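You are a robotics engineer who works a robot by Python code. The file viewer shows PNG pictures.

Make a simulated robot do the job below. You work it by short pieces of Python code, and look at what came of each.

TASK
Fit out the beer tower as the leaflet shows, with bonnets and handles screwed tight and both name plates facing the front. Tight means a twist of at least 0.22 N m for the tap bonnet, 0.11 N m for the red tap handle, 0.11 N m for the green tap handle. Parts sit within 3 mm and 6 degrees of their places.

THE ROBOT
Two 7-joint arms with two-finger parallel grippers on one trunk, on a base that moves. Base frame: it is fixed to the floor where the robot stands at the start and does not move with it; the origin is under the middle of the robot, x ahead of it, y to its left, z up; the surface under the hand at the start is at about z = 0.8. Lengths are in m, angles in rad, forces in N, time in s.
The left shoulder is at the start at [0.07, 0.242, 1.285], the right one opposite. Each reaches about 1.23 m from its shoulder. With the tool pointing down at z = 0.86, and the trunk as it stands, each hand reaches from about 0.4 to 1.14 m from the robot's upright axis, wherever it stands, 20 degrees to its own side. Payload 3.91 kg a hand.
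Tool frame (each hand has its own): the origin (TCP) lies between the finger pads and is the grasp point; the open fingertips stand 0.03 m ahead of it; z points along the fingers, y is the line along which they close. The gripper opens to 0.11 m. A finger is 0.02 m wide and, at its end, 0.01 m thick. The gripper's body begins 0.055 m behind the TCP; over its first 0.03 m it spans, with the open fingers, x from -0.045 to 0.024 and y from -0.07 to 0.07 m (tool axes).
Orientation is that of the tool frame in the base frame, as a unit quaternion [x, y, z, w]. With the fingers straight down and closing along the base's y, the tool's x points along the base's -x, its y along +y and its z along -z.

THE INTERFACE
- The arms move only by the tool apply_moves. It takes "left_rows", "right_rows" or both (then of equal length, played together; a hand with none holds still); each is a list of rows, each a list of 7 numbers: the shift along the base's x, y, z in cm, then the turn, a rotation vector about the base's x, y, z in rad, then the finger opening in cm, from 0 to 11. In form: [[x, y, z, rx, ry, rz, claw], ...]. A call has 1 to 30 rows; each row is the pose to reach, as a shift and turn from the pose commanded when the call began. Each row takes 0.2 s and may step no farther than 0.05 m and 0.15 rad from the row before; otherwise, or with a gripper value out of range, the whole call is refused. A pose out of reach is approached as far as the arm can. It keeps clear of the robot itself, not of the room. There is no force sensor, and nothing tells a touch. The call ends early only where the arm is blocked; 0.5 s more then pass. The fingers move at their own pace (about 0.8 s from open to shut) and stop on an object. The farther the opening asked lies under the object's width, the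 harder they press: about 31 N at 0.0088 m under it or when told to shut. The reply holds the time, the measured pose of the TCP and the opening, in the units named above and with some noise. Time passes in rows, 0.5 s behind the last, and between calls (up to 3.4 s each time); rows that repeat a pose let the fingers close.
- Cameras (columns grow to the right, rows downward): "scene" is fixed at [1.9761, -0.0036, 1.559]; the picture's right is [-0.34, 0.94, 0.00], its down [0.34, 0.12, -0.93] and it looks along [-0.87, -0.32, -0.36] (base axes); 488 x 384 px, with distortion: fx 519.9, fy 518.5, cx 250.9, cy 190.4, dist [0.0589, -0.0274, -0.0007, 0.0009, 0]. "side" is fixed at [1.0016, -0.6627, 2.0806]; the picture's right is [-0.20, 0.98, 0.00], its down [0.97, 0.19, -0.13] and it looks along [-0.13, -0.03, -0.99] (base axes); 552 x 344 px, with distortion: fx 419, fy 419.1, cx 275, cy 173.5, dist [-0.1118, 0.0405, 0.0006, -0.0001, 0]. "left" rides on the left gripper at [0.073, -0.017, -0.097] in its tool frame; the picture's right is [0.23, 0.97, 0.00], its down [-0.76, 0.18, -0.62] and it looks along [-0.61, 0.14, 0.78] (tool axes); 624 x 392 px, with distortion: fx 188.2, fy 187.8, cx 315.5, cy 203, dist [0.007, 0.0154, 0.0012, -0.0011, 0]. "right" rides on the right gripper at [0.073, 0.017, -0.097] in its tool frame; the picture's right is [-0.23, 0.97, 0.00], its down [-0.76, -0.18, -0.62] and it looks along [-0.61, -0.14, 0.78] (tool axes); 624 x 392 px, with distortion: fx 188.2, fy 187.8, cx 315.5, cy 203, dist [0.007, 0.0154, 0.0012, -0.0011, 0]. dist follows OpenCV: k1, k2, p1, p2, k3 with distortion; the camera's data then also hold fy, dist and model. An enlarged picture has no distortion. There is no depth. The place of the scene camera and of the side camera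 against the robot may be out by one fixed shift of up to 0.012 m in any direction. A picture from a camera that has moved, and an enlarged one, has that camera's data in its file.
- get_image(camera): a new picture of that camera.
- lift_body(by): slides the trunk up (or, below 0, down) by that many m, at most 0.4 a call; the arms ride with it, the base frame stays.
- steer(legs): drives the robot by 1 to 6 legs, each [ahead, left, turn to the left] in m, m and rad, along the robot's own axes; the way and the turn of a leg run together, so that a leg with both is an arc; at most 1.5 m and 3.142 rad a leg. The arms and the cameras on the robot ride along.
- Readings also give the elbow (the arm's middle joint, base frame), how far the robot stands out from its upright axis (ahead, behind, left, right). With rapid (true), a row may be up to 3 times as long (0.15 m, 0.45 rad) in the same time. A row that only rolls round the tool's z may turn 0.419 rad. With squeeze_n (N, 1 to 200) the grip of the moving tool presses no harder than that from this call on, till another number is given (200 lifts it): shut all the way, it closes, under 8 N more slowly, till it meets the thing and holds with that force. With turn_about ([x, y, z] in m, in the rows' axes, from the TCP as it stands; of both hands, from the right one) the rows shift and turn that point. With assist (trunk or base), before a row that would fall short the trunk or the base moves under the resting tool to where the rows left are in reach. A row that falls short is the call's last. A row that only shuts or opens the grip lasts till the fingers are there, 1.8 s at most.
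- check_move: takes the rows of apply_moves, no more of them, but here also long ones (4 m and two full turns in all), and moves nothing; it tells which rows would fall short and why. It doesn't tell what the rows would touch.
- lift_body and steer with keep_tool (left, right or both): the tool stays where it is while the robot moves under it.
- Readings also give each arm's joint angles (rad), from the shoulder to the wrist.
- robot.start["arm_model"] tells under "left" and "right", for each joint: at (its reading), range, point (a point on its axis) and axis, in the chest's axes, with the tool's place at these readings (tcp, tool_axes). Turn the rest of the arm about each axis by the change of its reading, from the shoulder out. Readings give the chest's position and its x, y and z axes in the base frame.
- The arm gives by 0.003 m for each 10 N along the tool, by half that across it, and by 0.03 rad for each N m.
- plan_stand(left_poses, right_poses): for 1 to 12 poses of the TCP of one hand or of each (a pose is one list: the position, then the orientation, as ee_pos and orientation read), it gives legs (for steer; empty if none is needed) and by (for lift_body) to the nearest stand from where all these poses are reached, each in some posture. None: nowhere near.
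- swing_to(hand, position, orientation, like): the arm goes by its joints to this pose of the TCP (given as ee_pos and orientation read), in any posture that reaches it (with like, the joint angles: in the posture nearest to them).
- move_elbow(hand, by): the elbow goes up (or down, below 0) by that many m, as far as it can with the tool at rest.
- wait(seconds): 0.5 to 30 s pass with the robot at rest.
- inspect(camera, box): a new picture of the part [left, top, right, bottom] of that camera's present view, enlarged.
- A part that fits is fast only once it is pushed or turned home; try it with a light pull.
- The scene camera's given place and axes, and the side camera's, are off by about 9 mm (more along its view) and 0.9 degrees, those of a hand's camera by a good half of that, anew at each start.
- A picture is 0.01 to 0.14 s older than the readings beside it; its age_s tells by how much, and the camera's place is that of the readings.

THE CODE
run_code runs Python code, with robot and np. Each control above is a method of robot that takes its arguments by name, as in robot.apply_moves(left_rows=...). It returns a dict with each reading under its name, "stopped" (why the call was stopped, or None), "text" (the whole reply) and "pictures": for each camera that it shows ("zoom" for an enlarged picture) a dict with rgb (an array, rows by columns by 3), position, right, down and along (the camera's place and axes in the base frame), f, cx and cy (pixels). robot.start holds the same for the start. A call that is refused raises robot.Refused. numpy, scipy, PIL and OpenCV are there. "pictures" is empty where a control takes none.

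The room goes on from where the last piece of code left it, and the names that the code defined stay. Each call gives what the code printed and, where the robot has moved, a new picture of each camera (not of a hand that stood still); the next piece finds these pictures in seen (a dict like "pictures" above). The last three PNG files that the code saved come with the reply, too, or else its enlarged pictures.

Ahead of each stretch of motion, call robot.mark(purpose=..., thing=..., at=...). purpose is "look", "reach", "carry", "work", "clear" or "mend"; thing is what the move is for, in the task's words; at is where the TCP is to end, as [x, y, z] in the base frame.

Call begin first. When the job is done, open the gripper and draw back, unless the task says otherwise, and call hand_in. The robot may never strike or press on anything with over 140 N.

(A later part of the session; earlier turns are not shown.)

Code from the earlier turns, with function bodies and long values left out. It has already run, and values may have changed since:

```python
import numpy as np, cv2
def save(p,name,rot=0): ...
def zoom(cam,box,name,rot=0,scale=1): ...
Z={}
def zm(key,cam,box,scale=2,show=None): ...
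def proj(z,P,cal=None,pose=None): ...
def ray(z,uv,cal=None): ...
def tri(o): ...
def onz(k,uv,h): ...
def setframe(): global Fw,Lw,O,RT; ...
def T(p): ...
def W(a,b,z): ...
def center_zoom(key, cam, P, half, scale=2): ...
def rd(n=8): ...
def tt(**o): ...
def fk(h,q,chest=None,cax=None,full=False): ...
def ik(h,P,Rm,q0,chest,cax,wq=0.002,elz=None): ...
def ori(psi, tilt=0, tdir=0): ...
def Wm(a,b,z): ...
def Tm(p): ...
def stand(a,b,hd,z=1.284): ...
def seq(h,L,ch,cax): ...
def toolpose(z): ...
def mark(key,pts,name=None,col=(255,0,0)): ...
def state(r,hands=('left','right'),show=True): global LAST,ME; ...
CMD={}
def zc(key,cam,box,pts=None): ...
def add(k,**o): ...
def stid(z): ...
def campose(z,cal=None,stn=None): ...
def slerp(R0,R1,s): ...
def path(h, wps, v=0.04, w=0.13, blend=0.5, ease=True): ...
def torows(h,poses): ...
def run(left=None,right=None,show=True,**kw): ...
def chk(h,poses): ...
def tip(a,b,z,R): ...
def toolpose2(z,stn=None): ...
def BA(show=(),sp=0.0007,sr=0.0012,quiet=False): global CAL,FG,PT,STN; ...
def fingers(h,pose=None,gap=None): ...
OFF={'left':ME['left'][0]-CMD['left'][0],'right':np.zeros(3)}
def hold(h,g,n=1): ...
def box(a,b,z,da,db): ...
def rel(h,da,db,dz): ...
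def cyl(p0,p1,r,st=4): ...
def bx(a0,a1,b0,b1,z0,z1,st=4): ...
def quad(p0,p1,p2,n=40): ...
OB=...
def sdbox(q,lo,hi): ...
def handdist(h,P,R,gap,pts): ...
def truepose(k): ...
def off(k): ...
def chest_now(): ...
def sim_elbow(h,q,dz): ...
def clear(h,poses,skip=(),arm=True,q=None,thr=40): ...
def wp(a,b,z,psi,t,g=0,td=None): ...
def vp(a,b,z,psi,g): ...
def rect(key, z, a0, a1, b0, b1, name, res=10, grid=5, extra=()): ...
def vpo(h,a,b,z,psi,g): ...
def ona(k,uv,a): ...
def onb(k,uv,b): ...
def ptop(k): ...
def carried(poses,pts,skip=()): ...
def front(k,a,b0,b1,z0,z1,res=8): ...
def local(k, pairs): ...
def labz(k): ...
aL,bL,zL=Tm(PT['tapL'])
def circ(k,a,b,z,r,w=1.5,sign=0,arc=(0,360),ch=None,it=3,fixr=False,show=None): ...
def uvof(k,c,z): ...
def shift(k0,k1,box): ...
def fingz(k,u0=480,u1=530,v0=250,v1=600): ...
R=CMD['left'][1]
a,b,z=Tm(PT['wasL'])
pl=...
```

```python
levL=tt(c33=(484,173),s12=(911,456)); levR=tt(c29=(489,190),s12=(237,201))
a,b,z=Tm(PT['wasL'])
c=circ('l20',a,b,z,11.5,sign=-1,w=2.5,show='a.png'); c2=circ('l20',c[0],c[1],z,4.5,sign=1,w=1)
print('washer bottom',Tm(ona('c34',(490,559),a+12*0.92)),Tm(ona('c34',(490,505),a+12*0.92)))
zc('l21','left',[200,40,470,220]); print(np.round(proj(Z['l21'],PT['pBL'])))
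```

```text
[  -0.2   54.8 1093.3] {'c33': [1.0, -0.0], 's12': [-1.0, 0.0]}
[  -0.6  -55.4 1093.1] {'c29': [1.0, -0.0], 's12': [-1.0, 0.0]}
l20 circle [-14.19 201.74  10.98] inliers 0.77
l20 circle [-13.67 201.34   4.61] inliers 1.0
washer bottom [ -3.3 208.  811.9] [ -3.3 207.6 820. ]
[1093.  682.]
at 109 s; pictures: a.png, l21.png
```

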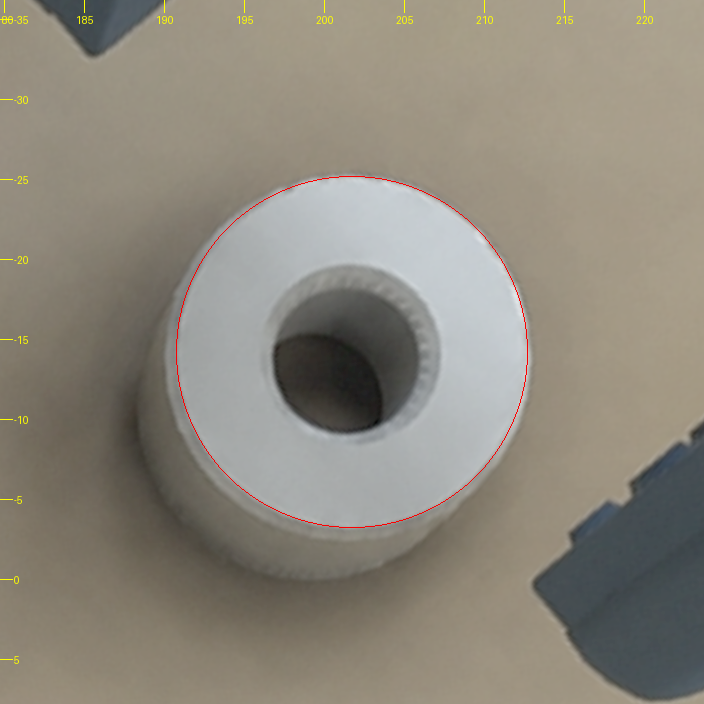

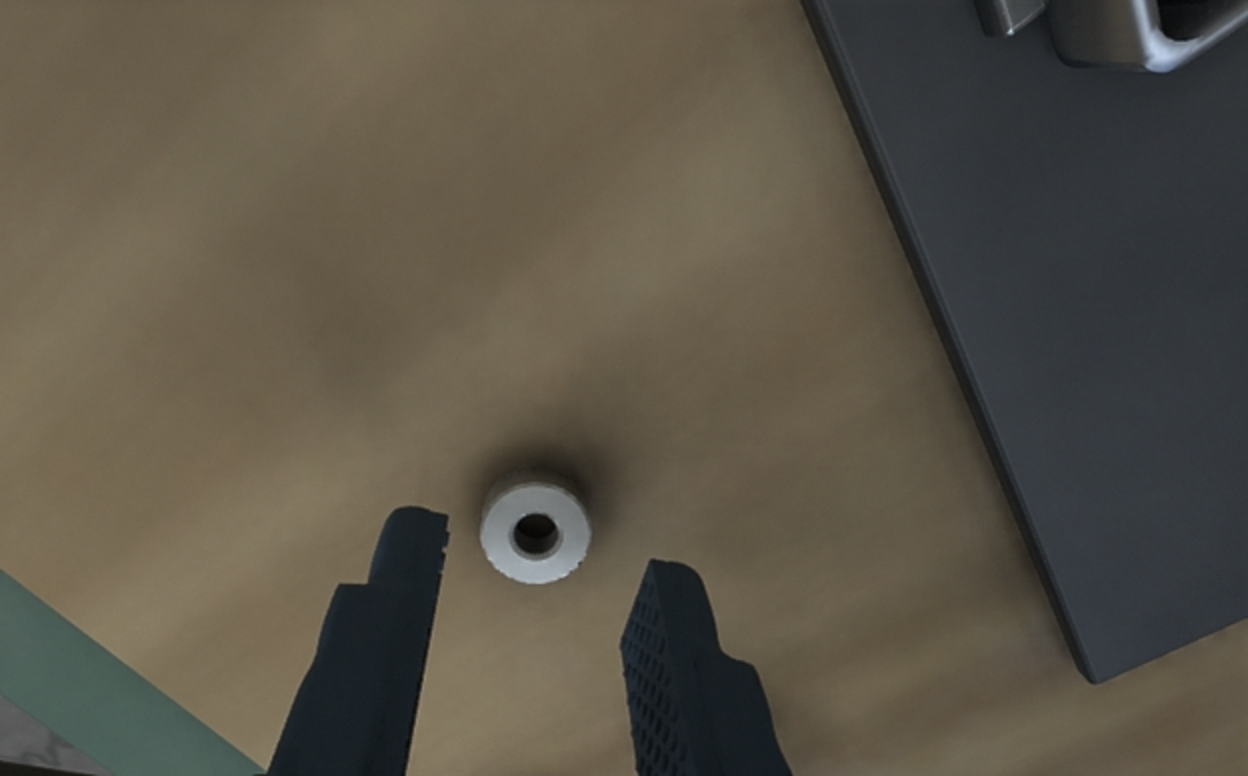

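```python
local('l20',[('wasL',uvof('l20',c,z))]); OFF['left']=off('l20')
pl=path('left',[vpo('left',a,b,813,310,0.031)],v=0.015)
r=run(left=pl+[(pl[-1][0],pl[-1][1],0.01)])
zc('l22','left',[260,125,370,215])
R=CMD['left'][1]; la,lb,lz=Tm(levL)
pl=path('left',[(rel('left',0,0,80),R,0.01),vpo('left',-5,185,1060,310,0.01),vpo('left',la,lb+45,1112,310,0.01),vpo('left',la,lb,1110,310,0.01),vpo('left',la,lb,1101,310,0.01)],v=0.04)
clear('left',pl); carried(pl,cyl((0,0,23),(0,0,33),12)/1000)
robot.mark(purpose='carry',thing='washer',at=vpo('left',la,lb,1056,310,0)[0].tolist())
r=run(left=pl)
zc('l23','left',[260,125,370,215]); center_zoom('c35','scene',Wm(0,55,1085),25)
```

```text
local [ 0.3 -0.1 -0.   0.   0.   0. ] res [ 0. -0.]
left true tcp [-14.4 200.5 868.5] true-cmd [-2.   1.8  0.7] rot [ 1.9  0.3 -1.7]
left: tcp [-13.5 201.9 844.5] read-cam [-0.5  0.4  0.4] [3. 5. 2.] gap 21.3 q [ 1.42  0.14 -2.    1.48 -1.7   1.11  0.34] elbow [-214.9  608.7 1269.3]
   meas-cmd [-1.2  2.3  2.2] rot(mrad) [ 2.9  7.2 -1. ]
t 110.3 stopped None chest [0.1391, -0.1027, 1.3642] base [0.126, -0.0964, 0.004]
left 13 {'bar': (33.6, 'body', 3), 'levL': (6.4, 'finger', 12)}
   q min [ 1.42 -0.04 -2.    1.43 -1.69  1.12  0.34] max [ 1.69  0.18 -1.78  1.6  -1.43  1.38  0.39] end elbow [-182.  509. 1413.]
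  part levL 6.3 12
left: tcp [  -0.3   55.8 1130.2] read-cam [0.7 1.2 0.6] [2. 2. 0.] gap 21.3 q [ 1.7  -0.03 -1.79  1.46 -1.42  1.36  0.4 ] elbow [-193.7  518.4 1426.7]
   meas-cmd [-2.   2.8 -0.1] rot(mrad) [ 1.1  5.1 -2.6]
t 113.5 stopped None chest [0.138, -0.1046, 1.3605] base [0.126, -0.0964, 0.004]
at 113 s; pictures: scene, left, side, l22.png, l23.png, c35.png
```

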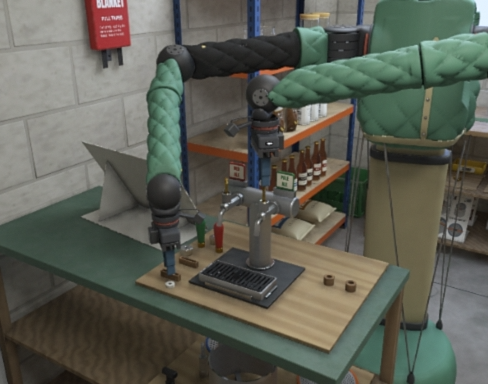

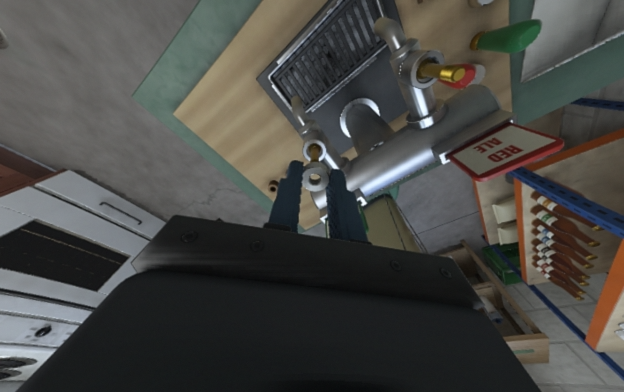

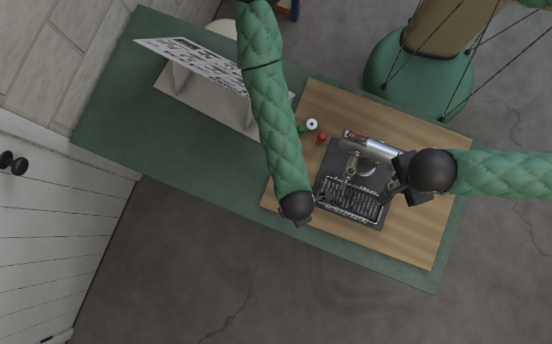

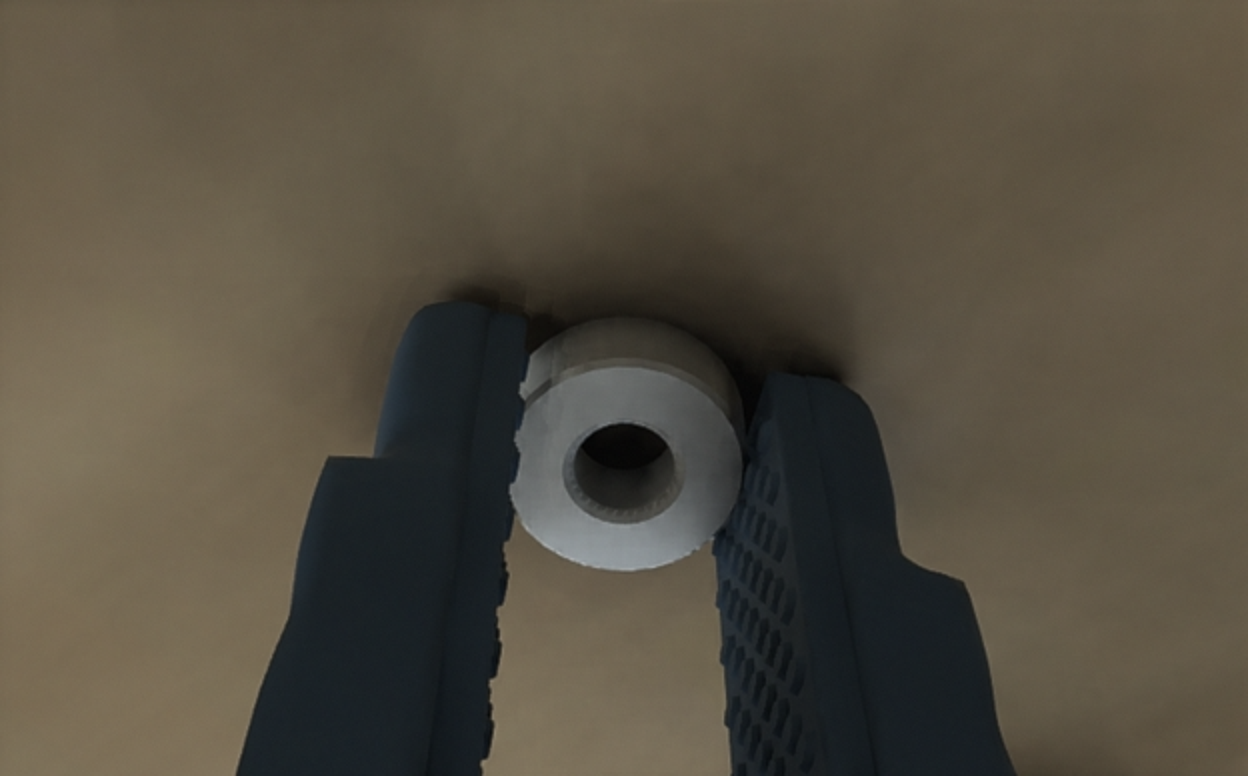

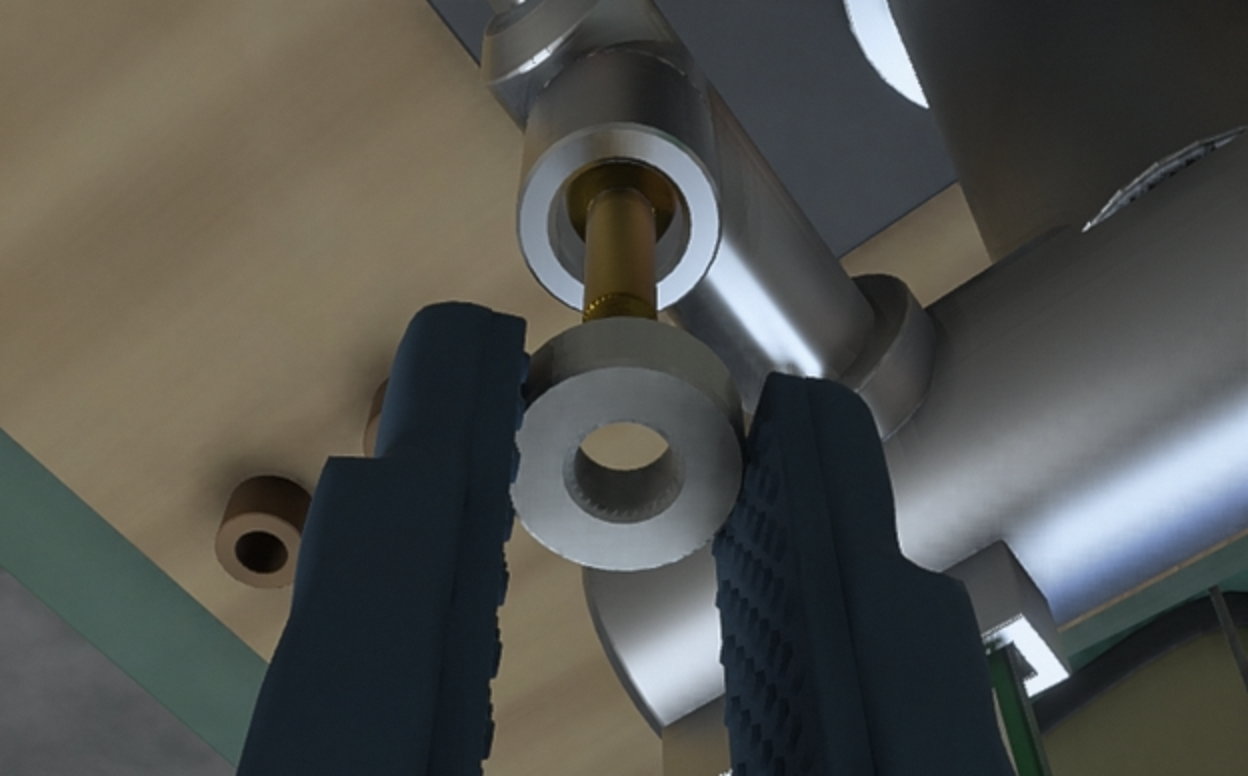

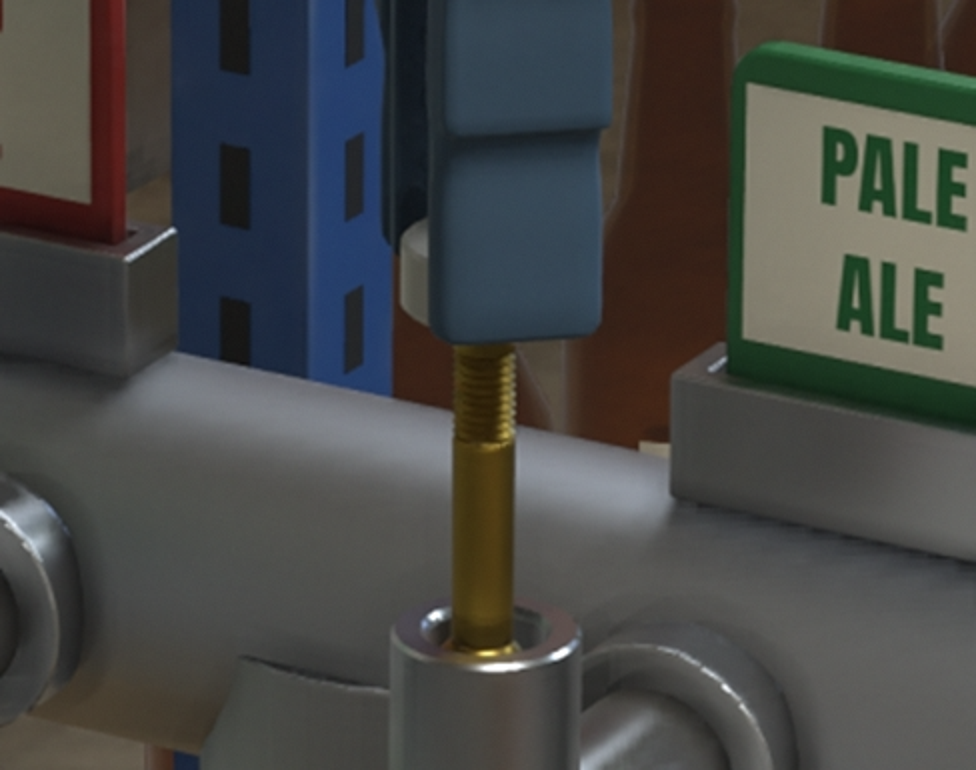

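```python
c=circ('l23',aL,bL,zL,8.3,sign=1); local('l23',[('tapL',uvof('l23',c,zL))]); off('l23')
def sil(k,u,v,P0,r):
    # u of the axis of an upright cylinder whose left (r>0) outline is at u
    z=Z[k]; p,Rc=campose(z); s=np.linalg.norm(proj(z,P0+Rc[:,0]*0.001)-proj(z,P0)); return (u+r*s,v)
uv=sil('c35',401,238,levL,11.5); print(uv,proj(Z['c35'],levL))
pw=tt(l23=(626,470),c35=uv)
c=circ('l23',*Tm(pw),11,sign=0,w=1); c=circ('l23',*Tm(pw),5.5,sign=1,w=.6)
print('lever thread start',Tm(onz('l23',(620,320),1.078)), proj(Z['l23'],Wm(la,lb,1078)))
```

```text
l23 circle [-0.1  56.43  8.42] inliers 0.82
local [ 0.9 -0.6 -0.2  0.1  0.1  0. ] res [ 0.1 -0.1]
left true tcp [  -0.4   54.7 1129.9] true-cmd [-2.1  1.7 -0.4] rot [ 1.   5.1 -2.6]
(np.float64(492.68604476491214), 238) [485.0794 329.8438]
[  -1.    55.1 1105.2] {'l23': [-0.0, 3.0], 'c35': [-2.0, 1.0]}
l23 circle [-0.97 55.32 10.91] inliers 0.84
l23 circle [-0.91 55.19  5.64] inliers 0.85
lever thread start [   0.5   54.5 1078. ] [622.3626 326.5151]
at 113 s; pictures: none, as the robot has not moved
```

```python
R=CMD['left'][1]
r=run(left=[(rel('left',0.7,-0.4,z),R,0.01) for z in(0,-2,-6,-12)])
zc('l24','left',[260,125,370,215])
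```

```text
left: tcp [   2.    53.9 1119.3] read-cam [-1.3  0.4  1. ] [1. 3. 1.] gap 21.3 q [ 1.69 -0.03 -1.8   1.45 -1.43  1.35  0.4 ] elbow [-191.3  513.6 1420. ]
   meas-cmd [-0.4  1.2  1. ] rot(mrad) [ 2.2  4.4 -1.6]
t 115.3 stopped None chest [0.1381, -0.105, 1.3605] base [0.126, -0.0964, 0.004]
at 115 s; pictures: scene, left, side, l24.png
```

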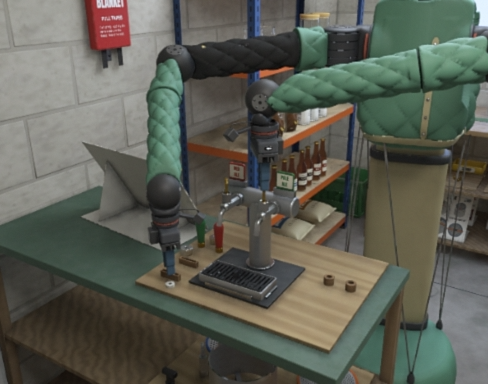

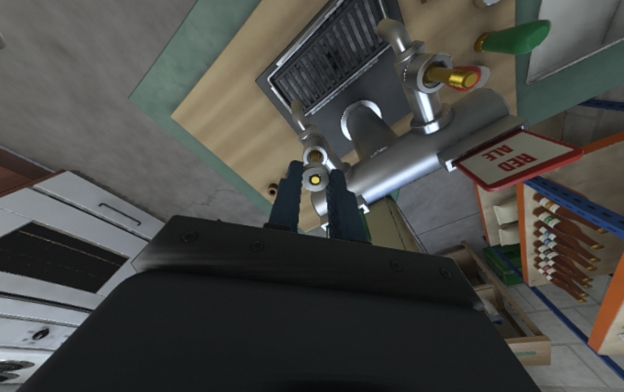

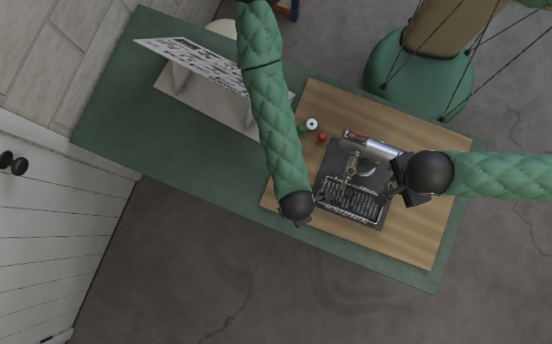

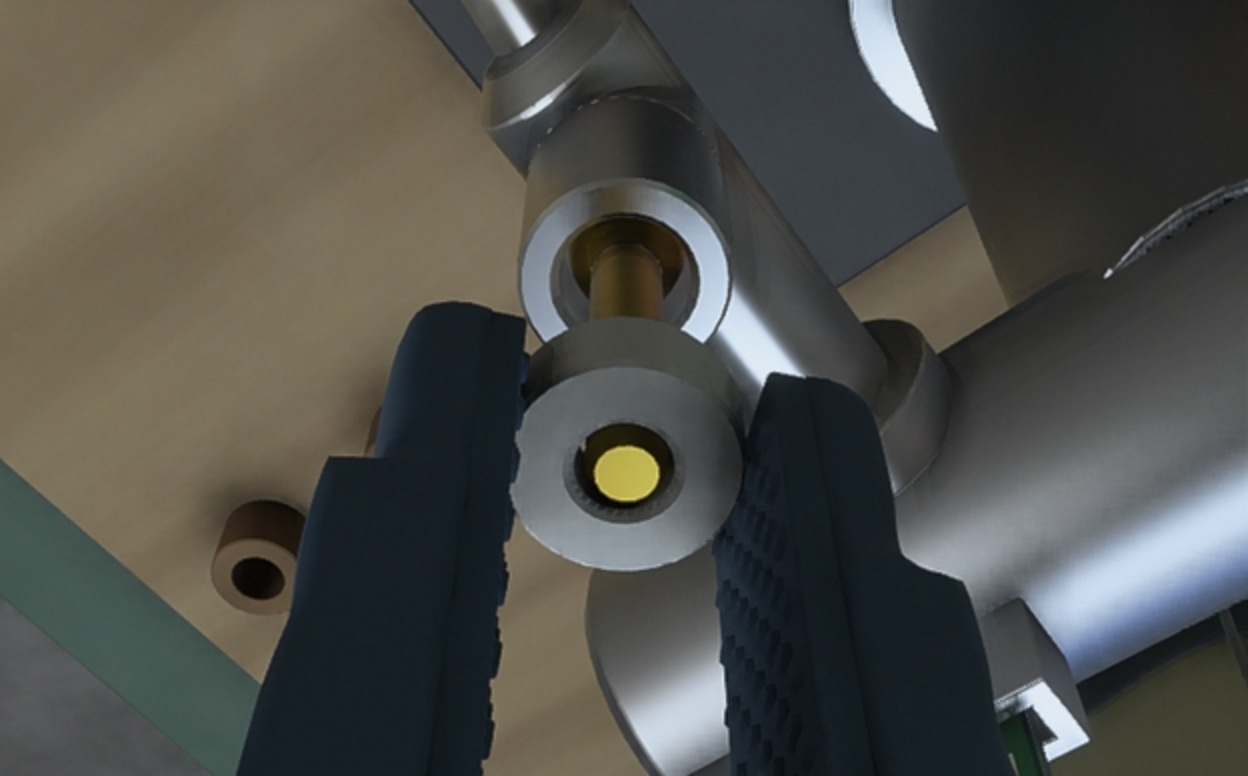

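```python
r=run(left=[(rel('left',0,0,z),R,0.01) for z in(-4,-12,-20,-27,-31,-32.3)])
center_zoom('c36','scene',Wm(0,55,1065),25); zc('l25','left',[260,125,370,215])
```

```text
left: tcp [  -0.6   53.8 1086.8] read-cam [-0.5 -0.5 -0.2] [2. 4. 2.] gap 21.3 q [ 1.66 -0.04 -1.82  1.45 -1.45  1.33  0.4 ] elbow [-190.1  510.9 1399.2]
   meas-cmd [-3.1  1.1  0.8] rot(mrad) [ 2.2  5.8 -1.3]
t 117.0 stopped None chest [0.138, -0.105, 1.3605] base [0.126, -0.0964, 0.004]
at 117 s; pictures: scene, left, side, c36.png, l25.png
```

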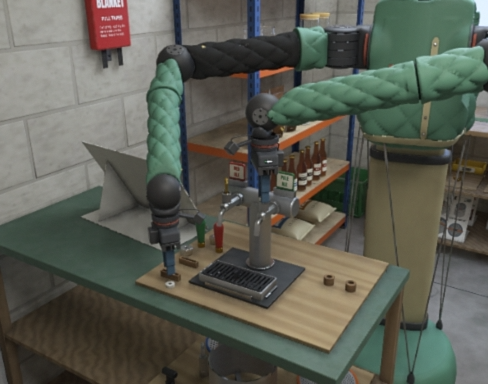

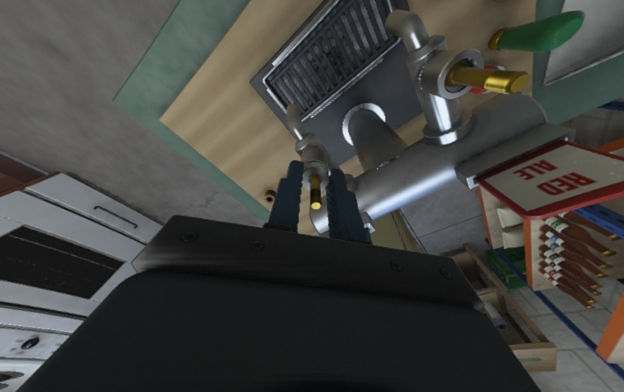

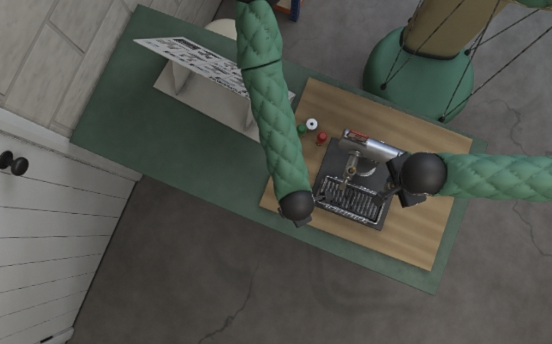

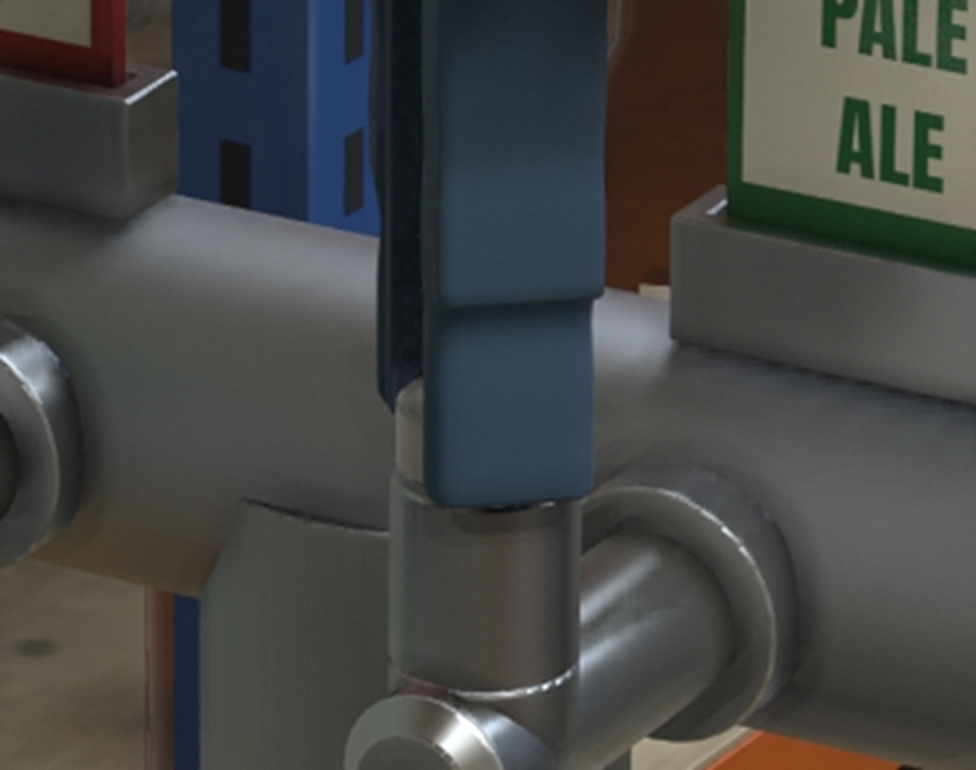

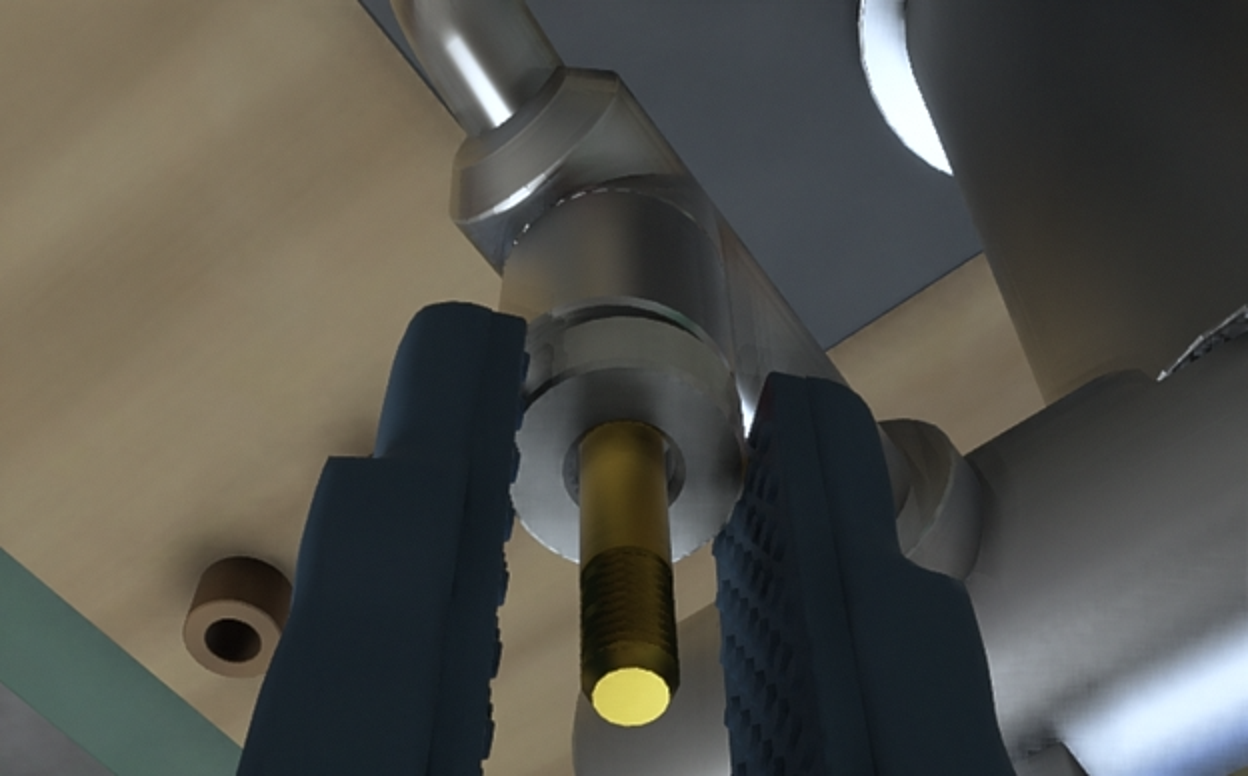

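```python
robot.mark(purpose='clear',thing='washer',at=vpo('left',0,275,1100,355,0)[0].tolist())
r=run(left=[(rel('left',0,0,0),R,0.036)]*2,show=False)
pl=path('left',[(rel('left',0,0,68),R,0.036),vpo('left',10,160,1125,330,0.036),vpo('left',0,275,1100,355,0.036)],v=0.04)
clear('left',pl); r=run(left=pl)
zc('l26','left',[380,60,620,230]); center_zoom('c37','scene',Wm(0,55,1065),25)
zc('r22','right',[260,115,370,205])
a,b,z=Tm(PT['wasR']); c=circ('r22',a,b,z,11,sign=-1,w=3); c=circ('r22',c[0],c[1],z,11,sign=-1,w=1)
local('r22',[('wasR',uvof('r22',c,z))]); OFF['right']=off('r22')
```

```text
left 10 {'tapL': (14.5, 'finger', 0), 'levL': (13.4, 'finger', 1)}
   q min [ 1.66 -0.05 -1.87  1.42 -1.44  1.31  0.39] max [ 1.75  0.32 -1.78  1.68 -1.4   1.38  1.05] end elbow [-236.  697. 1441.]
left: tcp [   2.6  276.1 1129.6] read-cam [-1.1 -0.3 -0.9] [ 1. -2. -0.] gap 35.9 q [ 1.75  0.33 -1.87  1.7  -1.44  1.31  1.06] elbow [-251.6  704.9 1450. ]
   meas-cmd [0.6 2.9 0.3] rot(mrad) [ 0.5  0.5 -1.1]
t 120.3 stopped None chest [0.1384, -0.1041, 1.3642] base [0.126, -0.0964, 0.004]
r22 circle [ 127.52 -154.78   11.47] inliers 0.98
r22 circle [ 127.52 -154.78   11.48] inliers 0.98
local [ 0.8 -0.3 -0.1  0.   0.1  0. ] res [ 0.1 -0. ]
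right true tcp [ 125.8 -154.   890.5] true-cmd [-4.1  0.6 -0.1] rot [ 1.5  0.4 -2.8]
at 120 s; pictures: scene, left, side, l26.png, c37.png, r22.png
```

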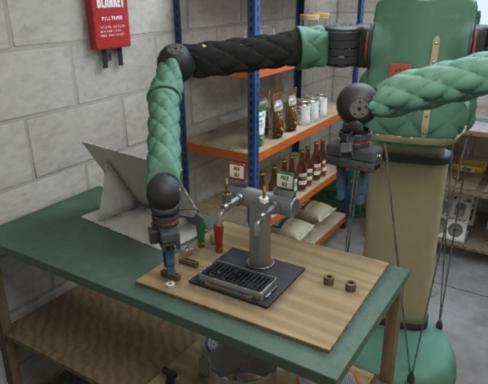

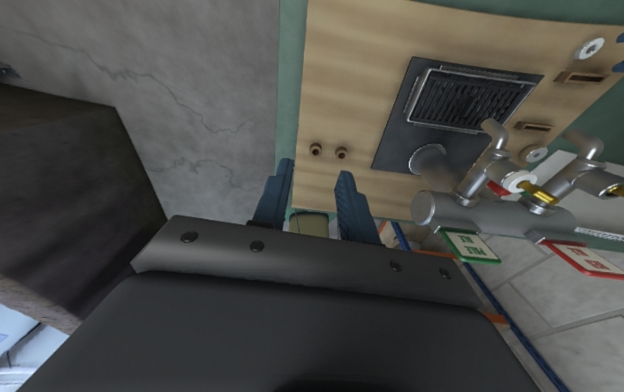

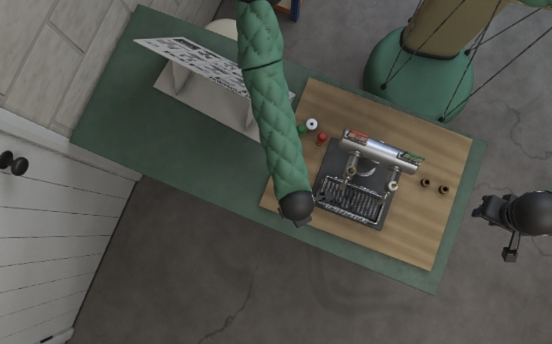

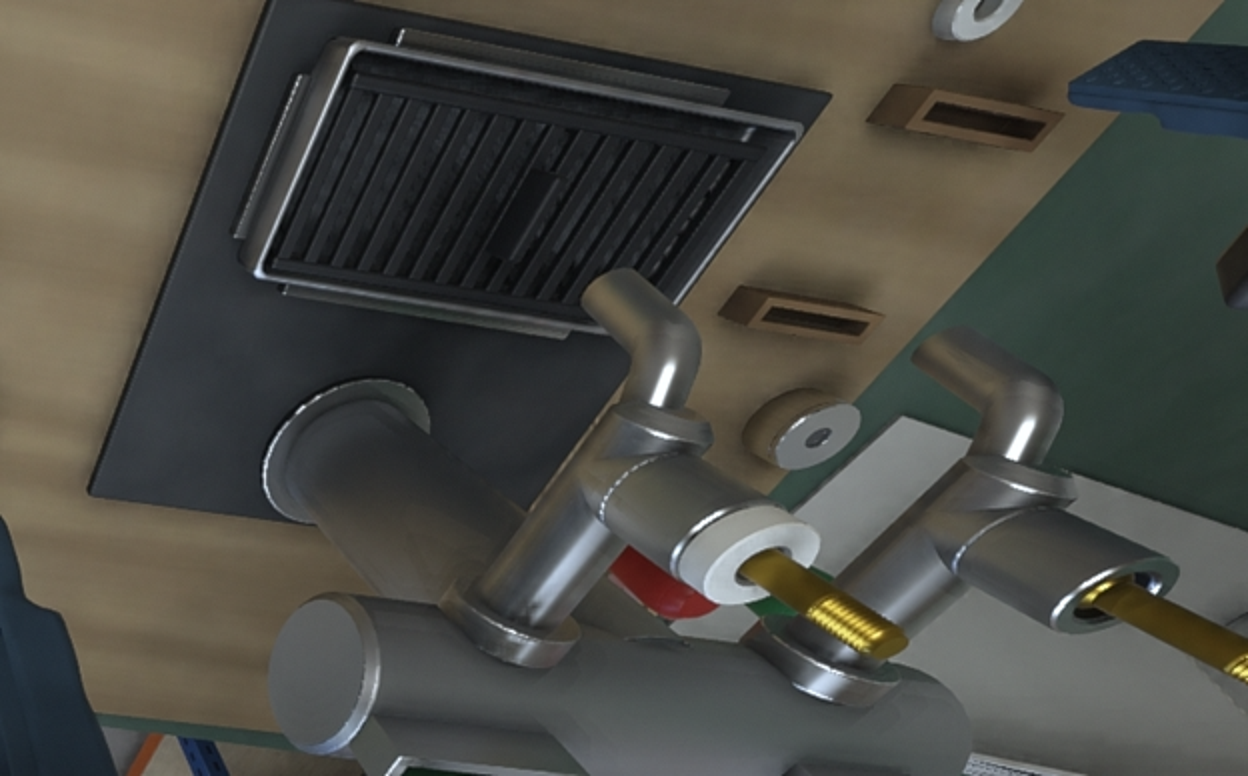

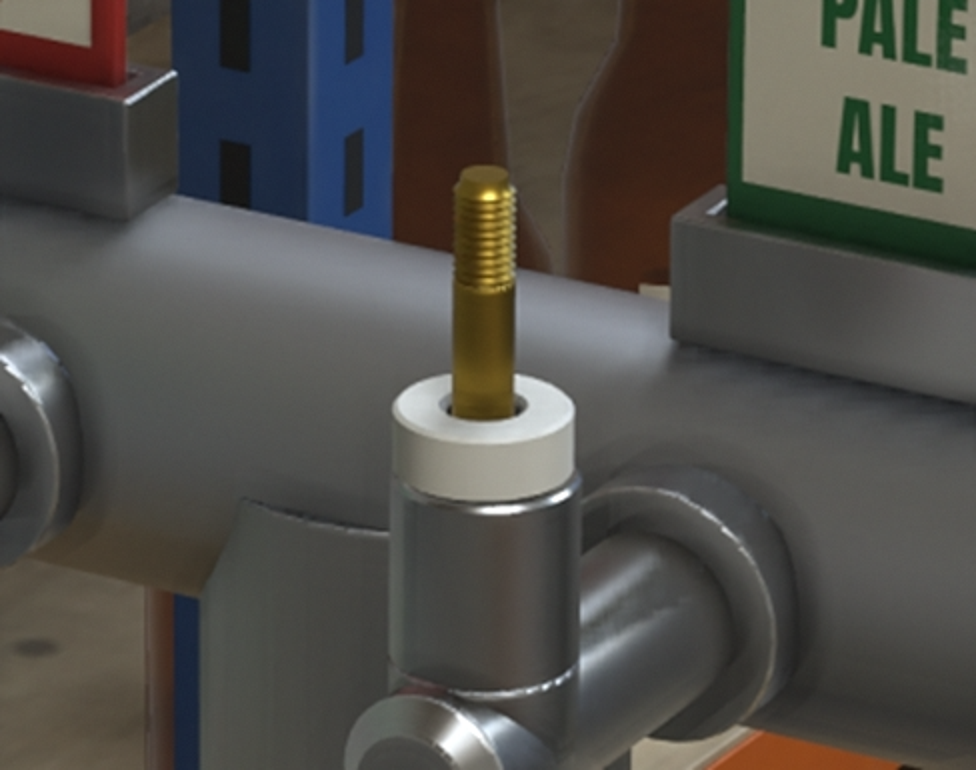

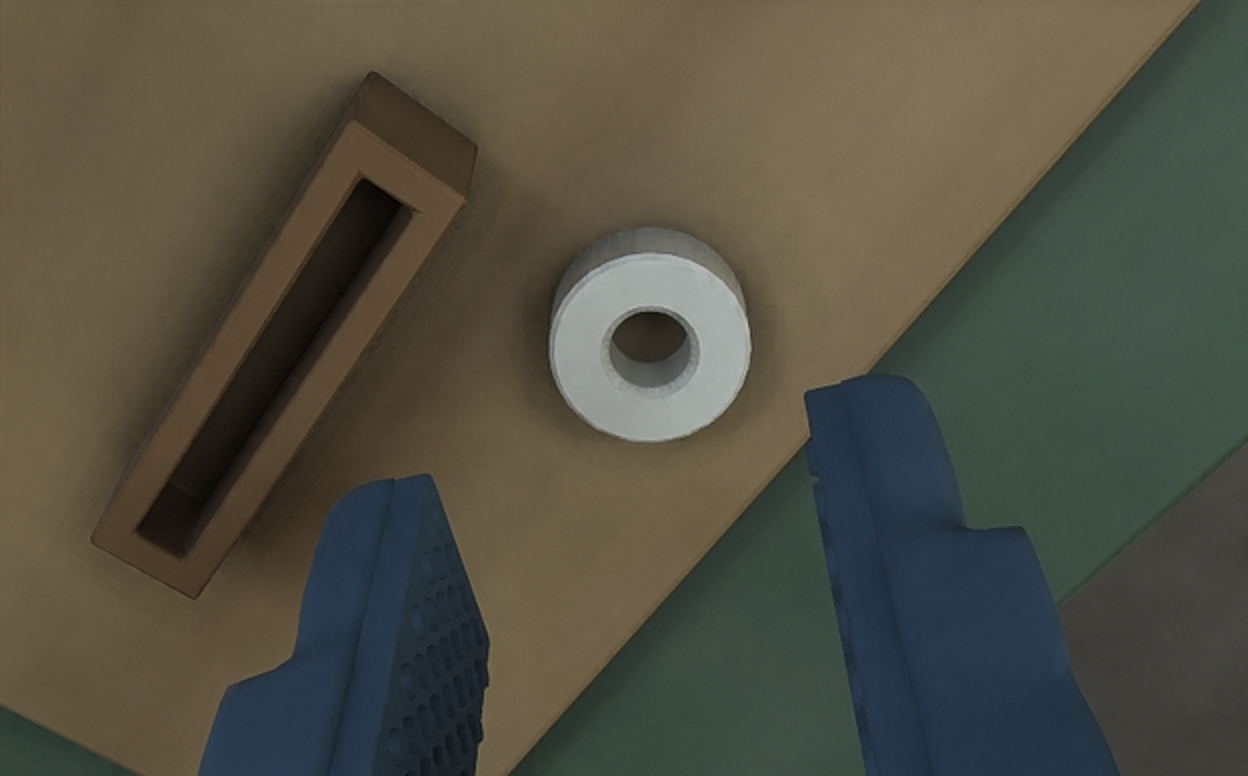

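```python
OB['levL']=np.r_[cyl((aL,bL,1052),(aL,bL,1094),4),cyl((aL,bL,1052),(aL,bL,1062),12)]
pr=path('right',[vpo('right',a,b,812.7,140,0.030)],v=0.02); clear('right',pr)
robot.mark(purpose='reach',thing='washer',at=pr[-1][0].tolist())
r=run(right=pr+[(pr[-1][0],pr[-1][1],0.01)])
zc('r23','right',[260,125,370,215])
R=CMD['right'][1]; ra,rb,rz=Tm(levR)
pr=path('right',[(rel('right',0,-5,80),R,0.01),vpo('right',115,-160,1060,135,0.01),vpo('right',ra+35,rb-30,1113,125,0.01),vpo('right',ra,rb,1111,121,0.01),vpo('right',ra,rb,1102,121,0.01)],v=0.04)
clear('right',pr); carried(pr,cyl((0,0,23),(0,0,33),12)/1000); chk('right',pr)
```

```text
right 5 {'tapR': (26.6, 'cam', 1), 'standR': (5.6, 'finger', 2)}
   q min [ 1.45  0.96 -2.04  1.39 -1.54  0.99 -1.83] max [ 1.51  1.   -2.04  1.45 -1.54  1.05 -1.81] end elbow [-232. -366. 1304.]
right: tcp [ 127.6 -155.1  844.4] read-cam [-0.9  2.   1.6] [1. 2. 2.] gap 21.3 q [ 1.45  0.98 -2.03  1.41 -1.55  1.   -1.81] elbow [-245.4 -369.7 1308.5]
   meas-cmd [-4.5 -0.6  1.6] rot(mrad) [ 4.1 -1.  -0.8]
t 122.1 stopped None chest [0.1385, -0.1038, 1.3642] base [0.126, -0.0964, 0.004]
right 13 {'tapR': (28.6, 'cam', 0), 'standR': (12.8, 'finger', 0), 'levR': (8.1, 'finger', 12)}
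   q min [ 1.46  0.97 -2.03  1.4  -1.54  1.01 -1.83] max [ 1.83  1.16 -1.95  1.96 -1.51  1.4  -1.15] end elbow [-308. -438. 1410.]
  part standR 18.1 0
  part levR 6.5 12
13 rows: every row is in reach
at 122 s; pictures: scene, right, side, r23.png
```

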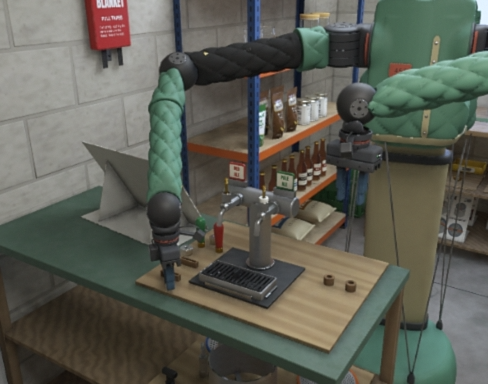

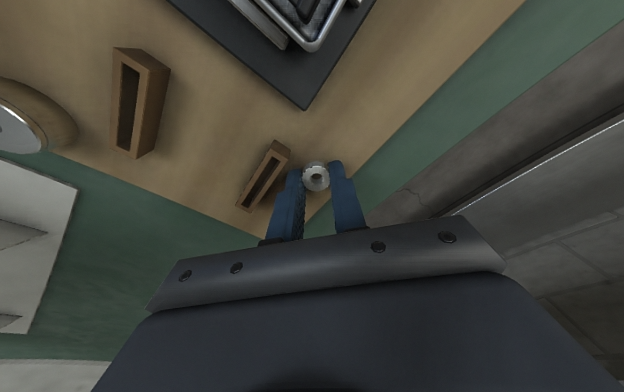

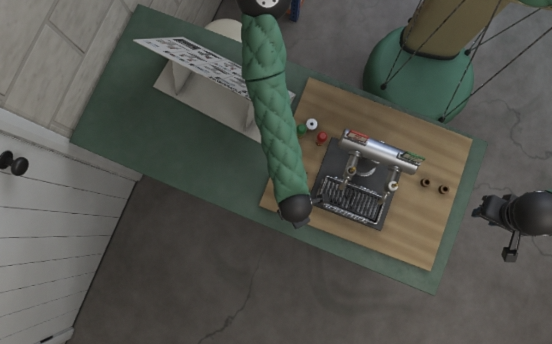

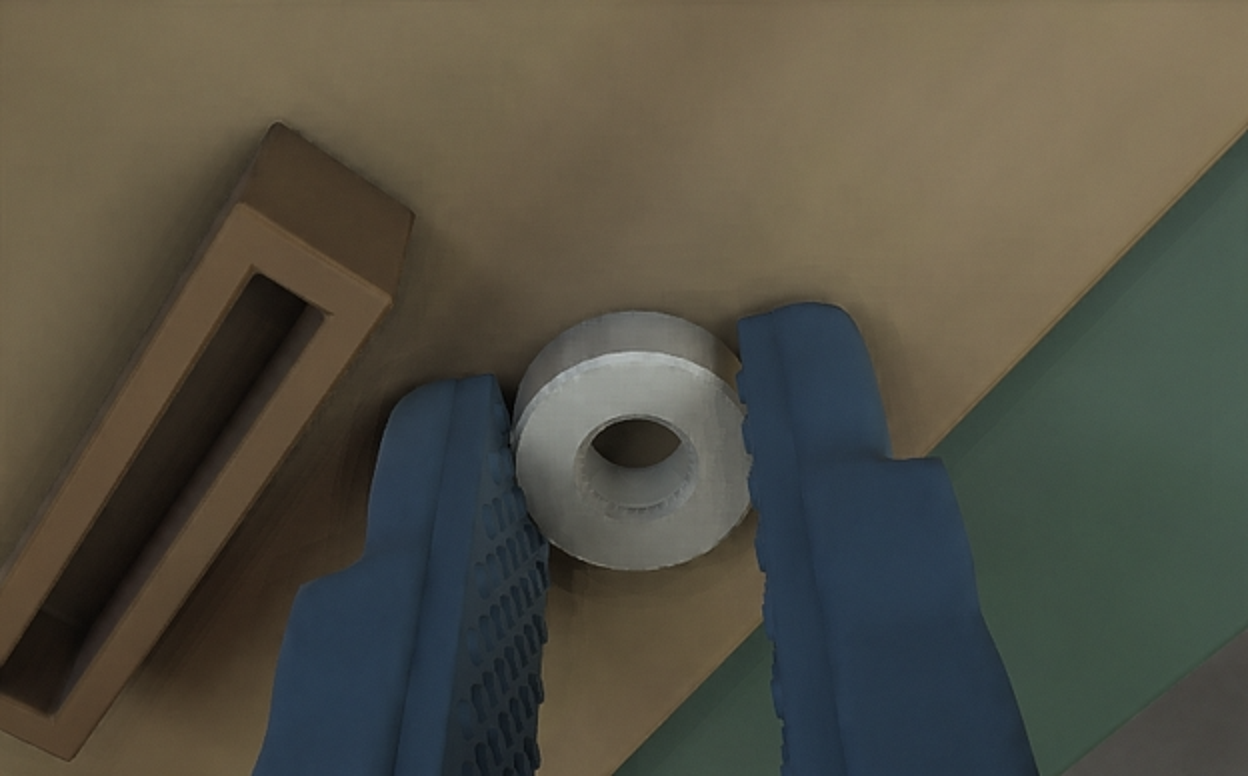

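```python
robot.mark(purpose='carry',thing='washer',at=vpo('right',ra,rb,1056,121,0)[0].tolist())
r=run(right=pr)
zc('r24','right',[260,125,370,215]); center_zoom('c38','scene',Wm(0,-55,1085),25); zc('l27','left',[524,150,624,225])
```

```text
right: tcp [  -0.3  -58.1 1136.1] read-cam [1.  2.6 0.3] [-0.  0. -0.] gap 21.0 q [ 1.84  1.17 -1.96  1.98 -1.53  1.4  -1.14] elbow [-323.4 -438.6 1414.9]
   meas-cmd [-3.8 -2.2  4. ] rot(mrad) [0.7 1.9 3.1]
t 125.0 stopped None chest [0.1372, -0.1025, 1.3641] base [0.126, -0.0964, 0.004]
at 125 s; pictures: scene, right, side, r24.png, c38.png, l27.png
```

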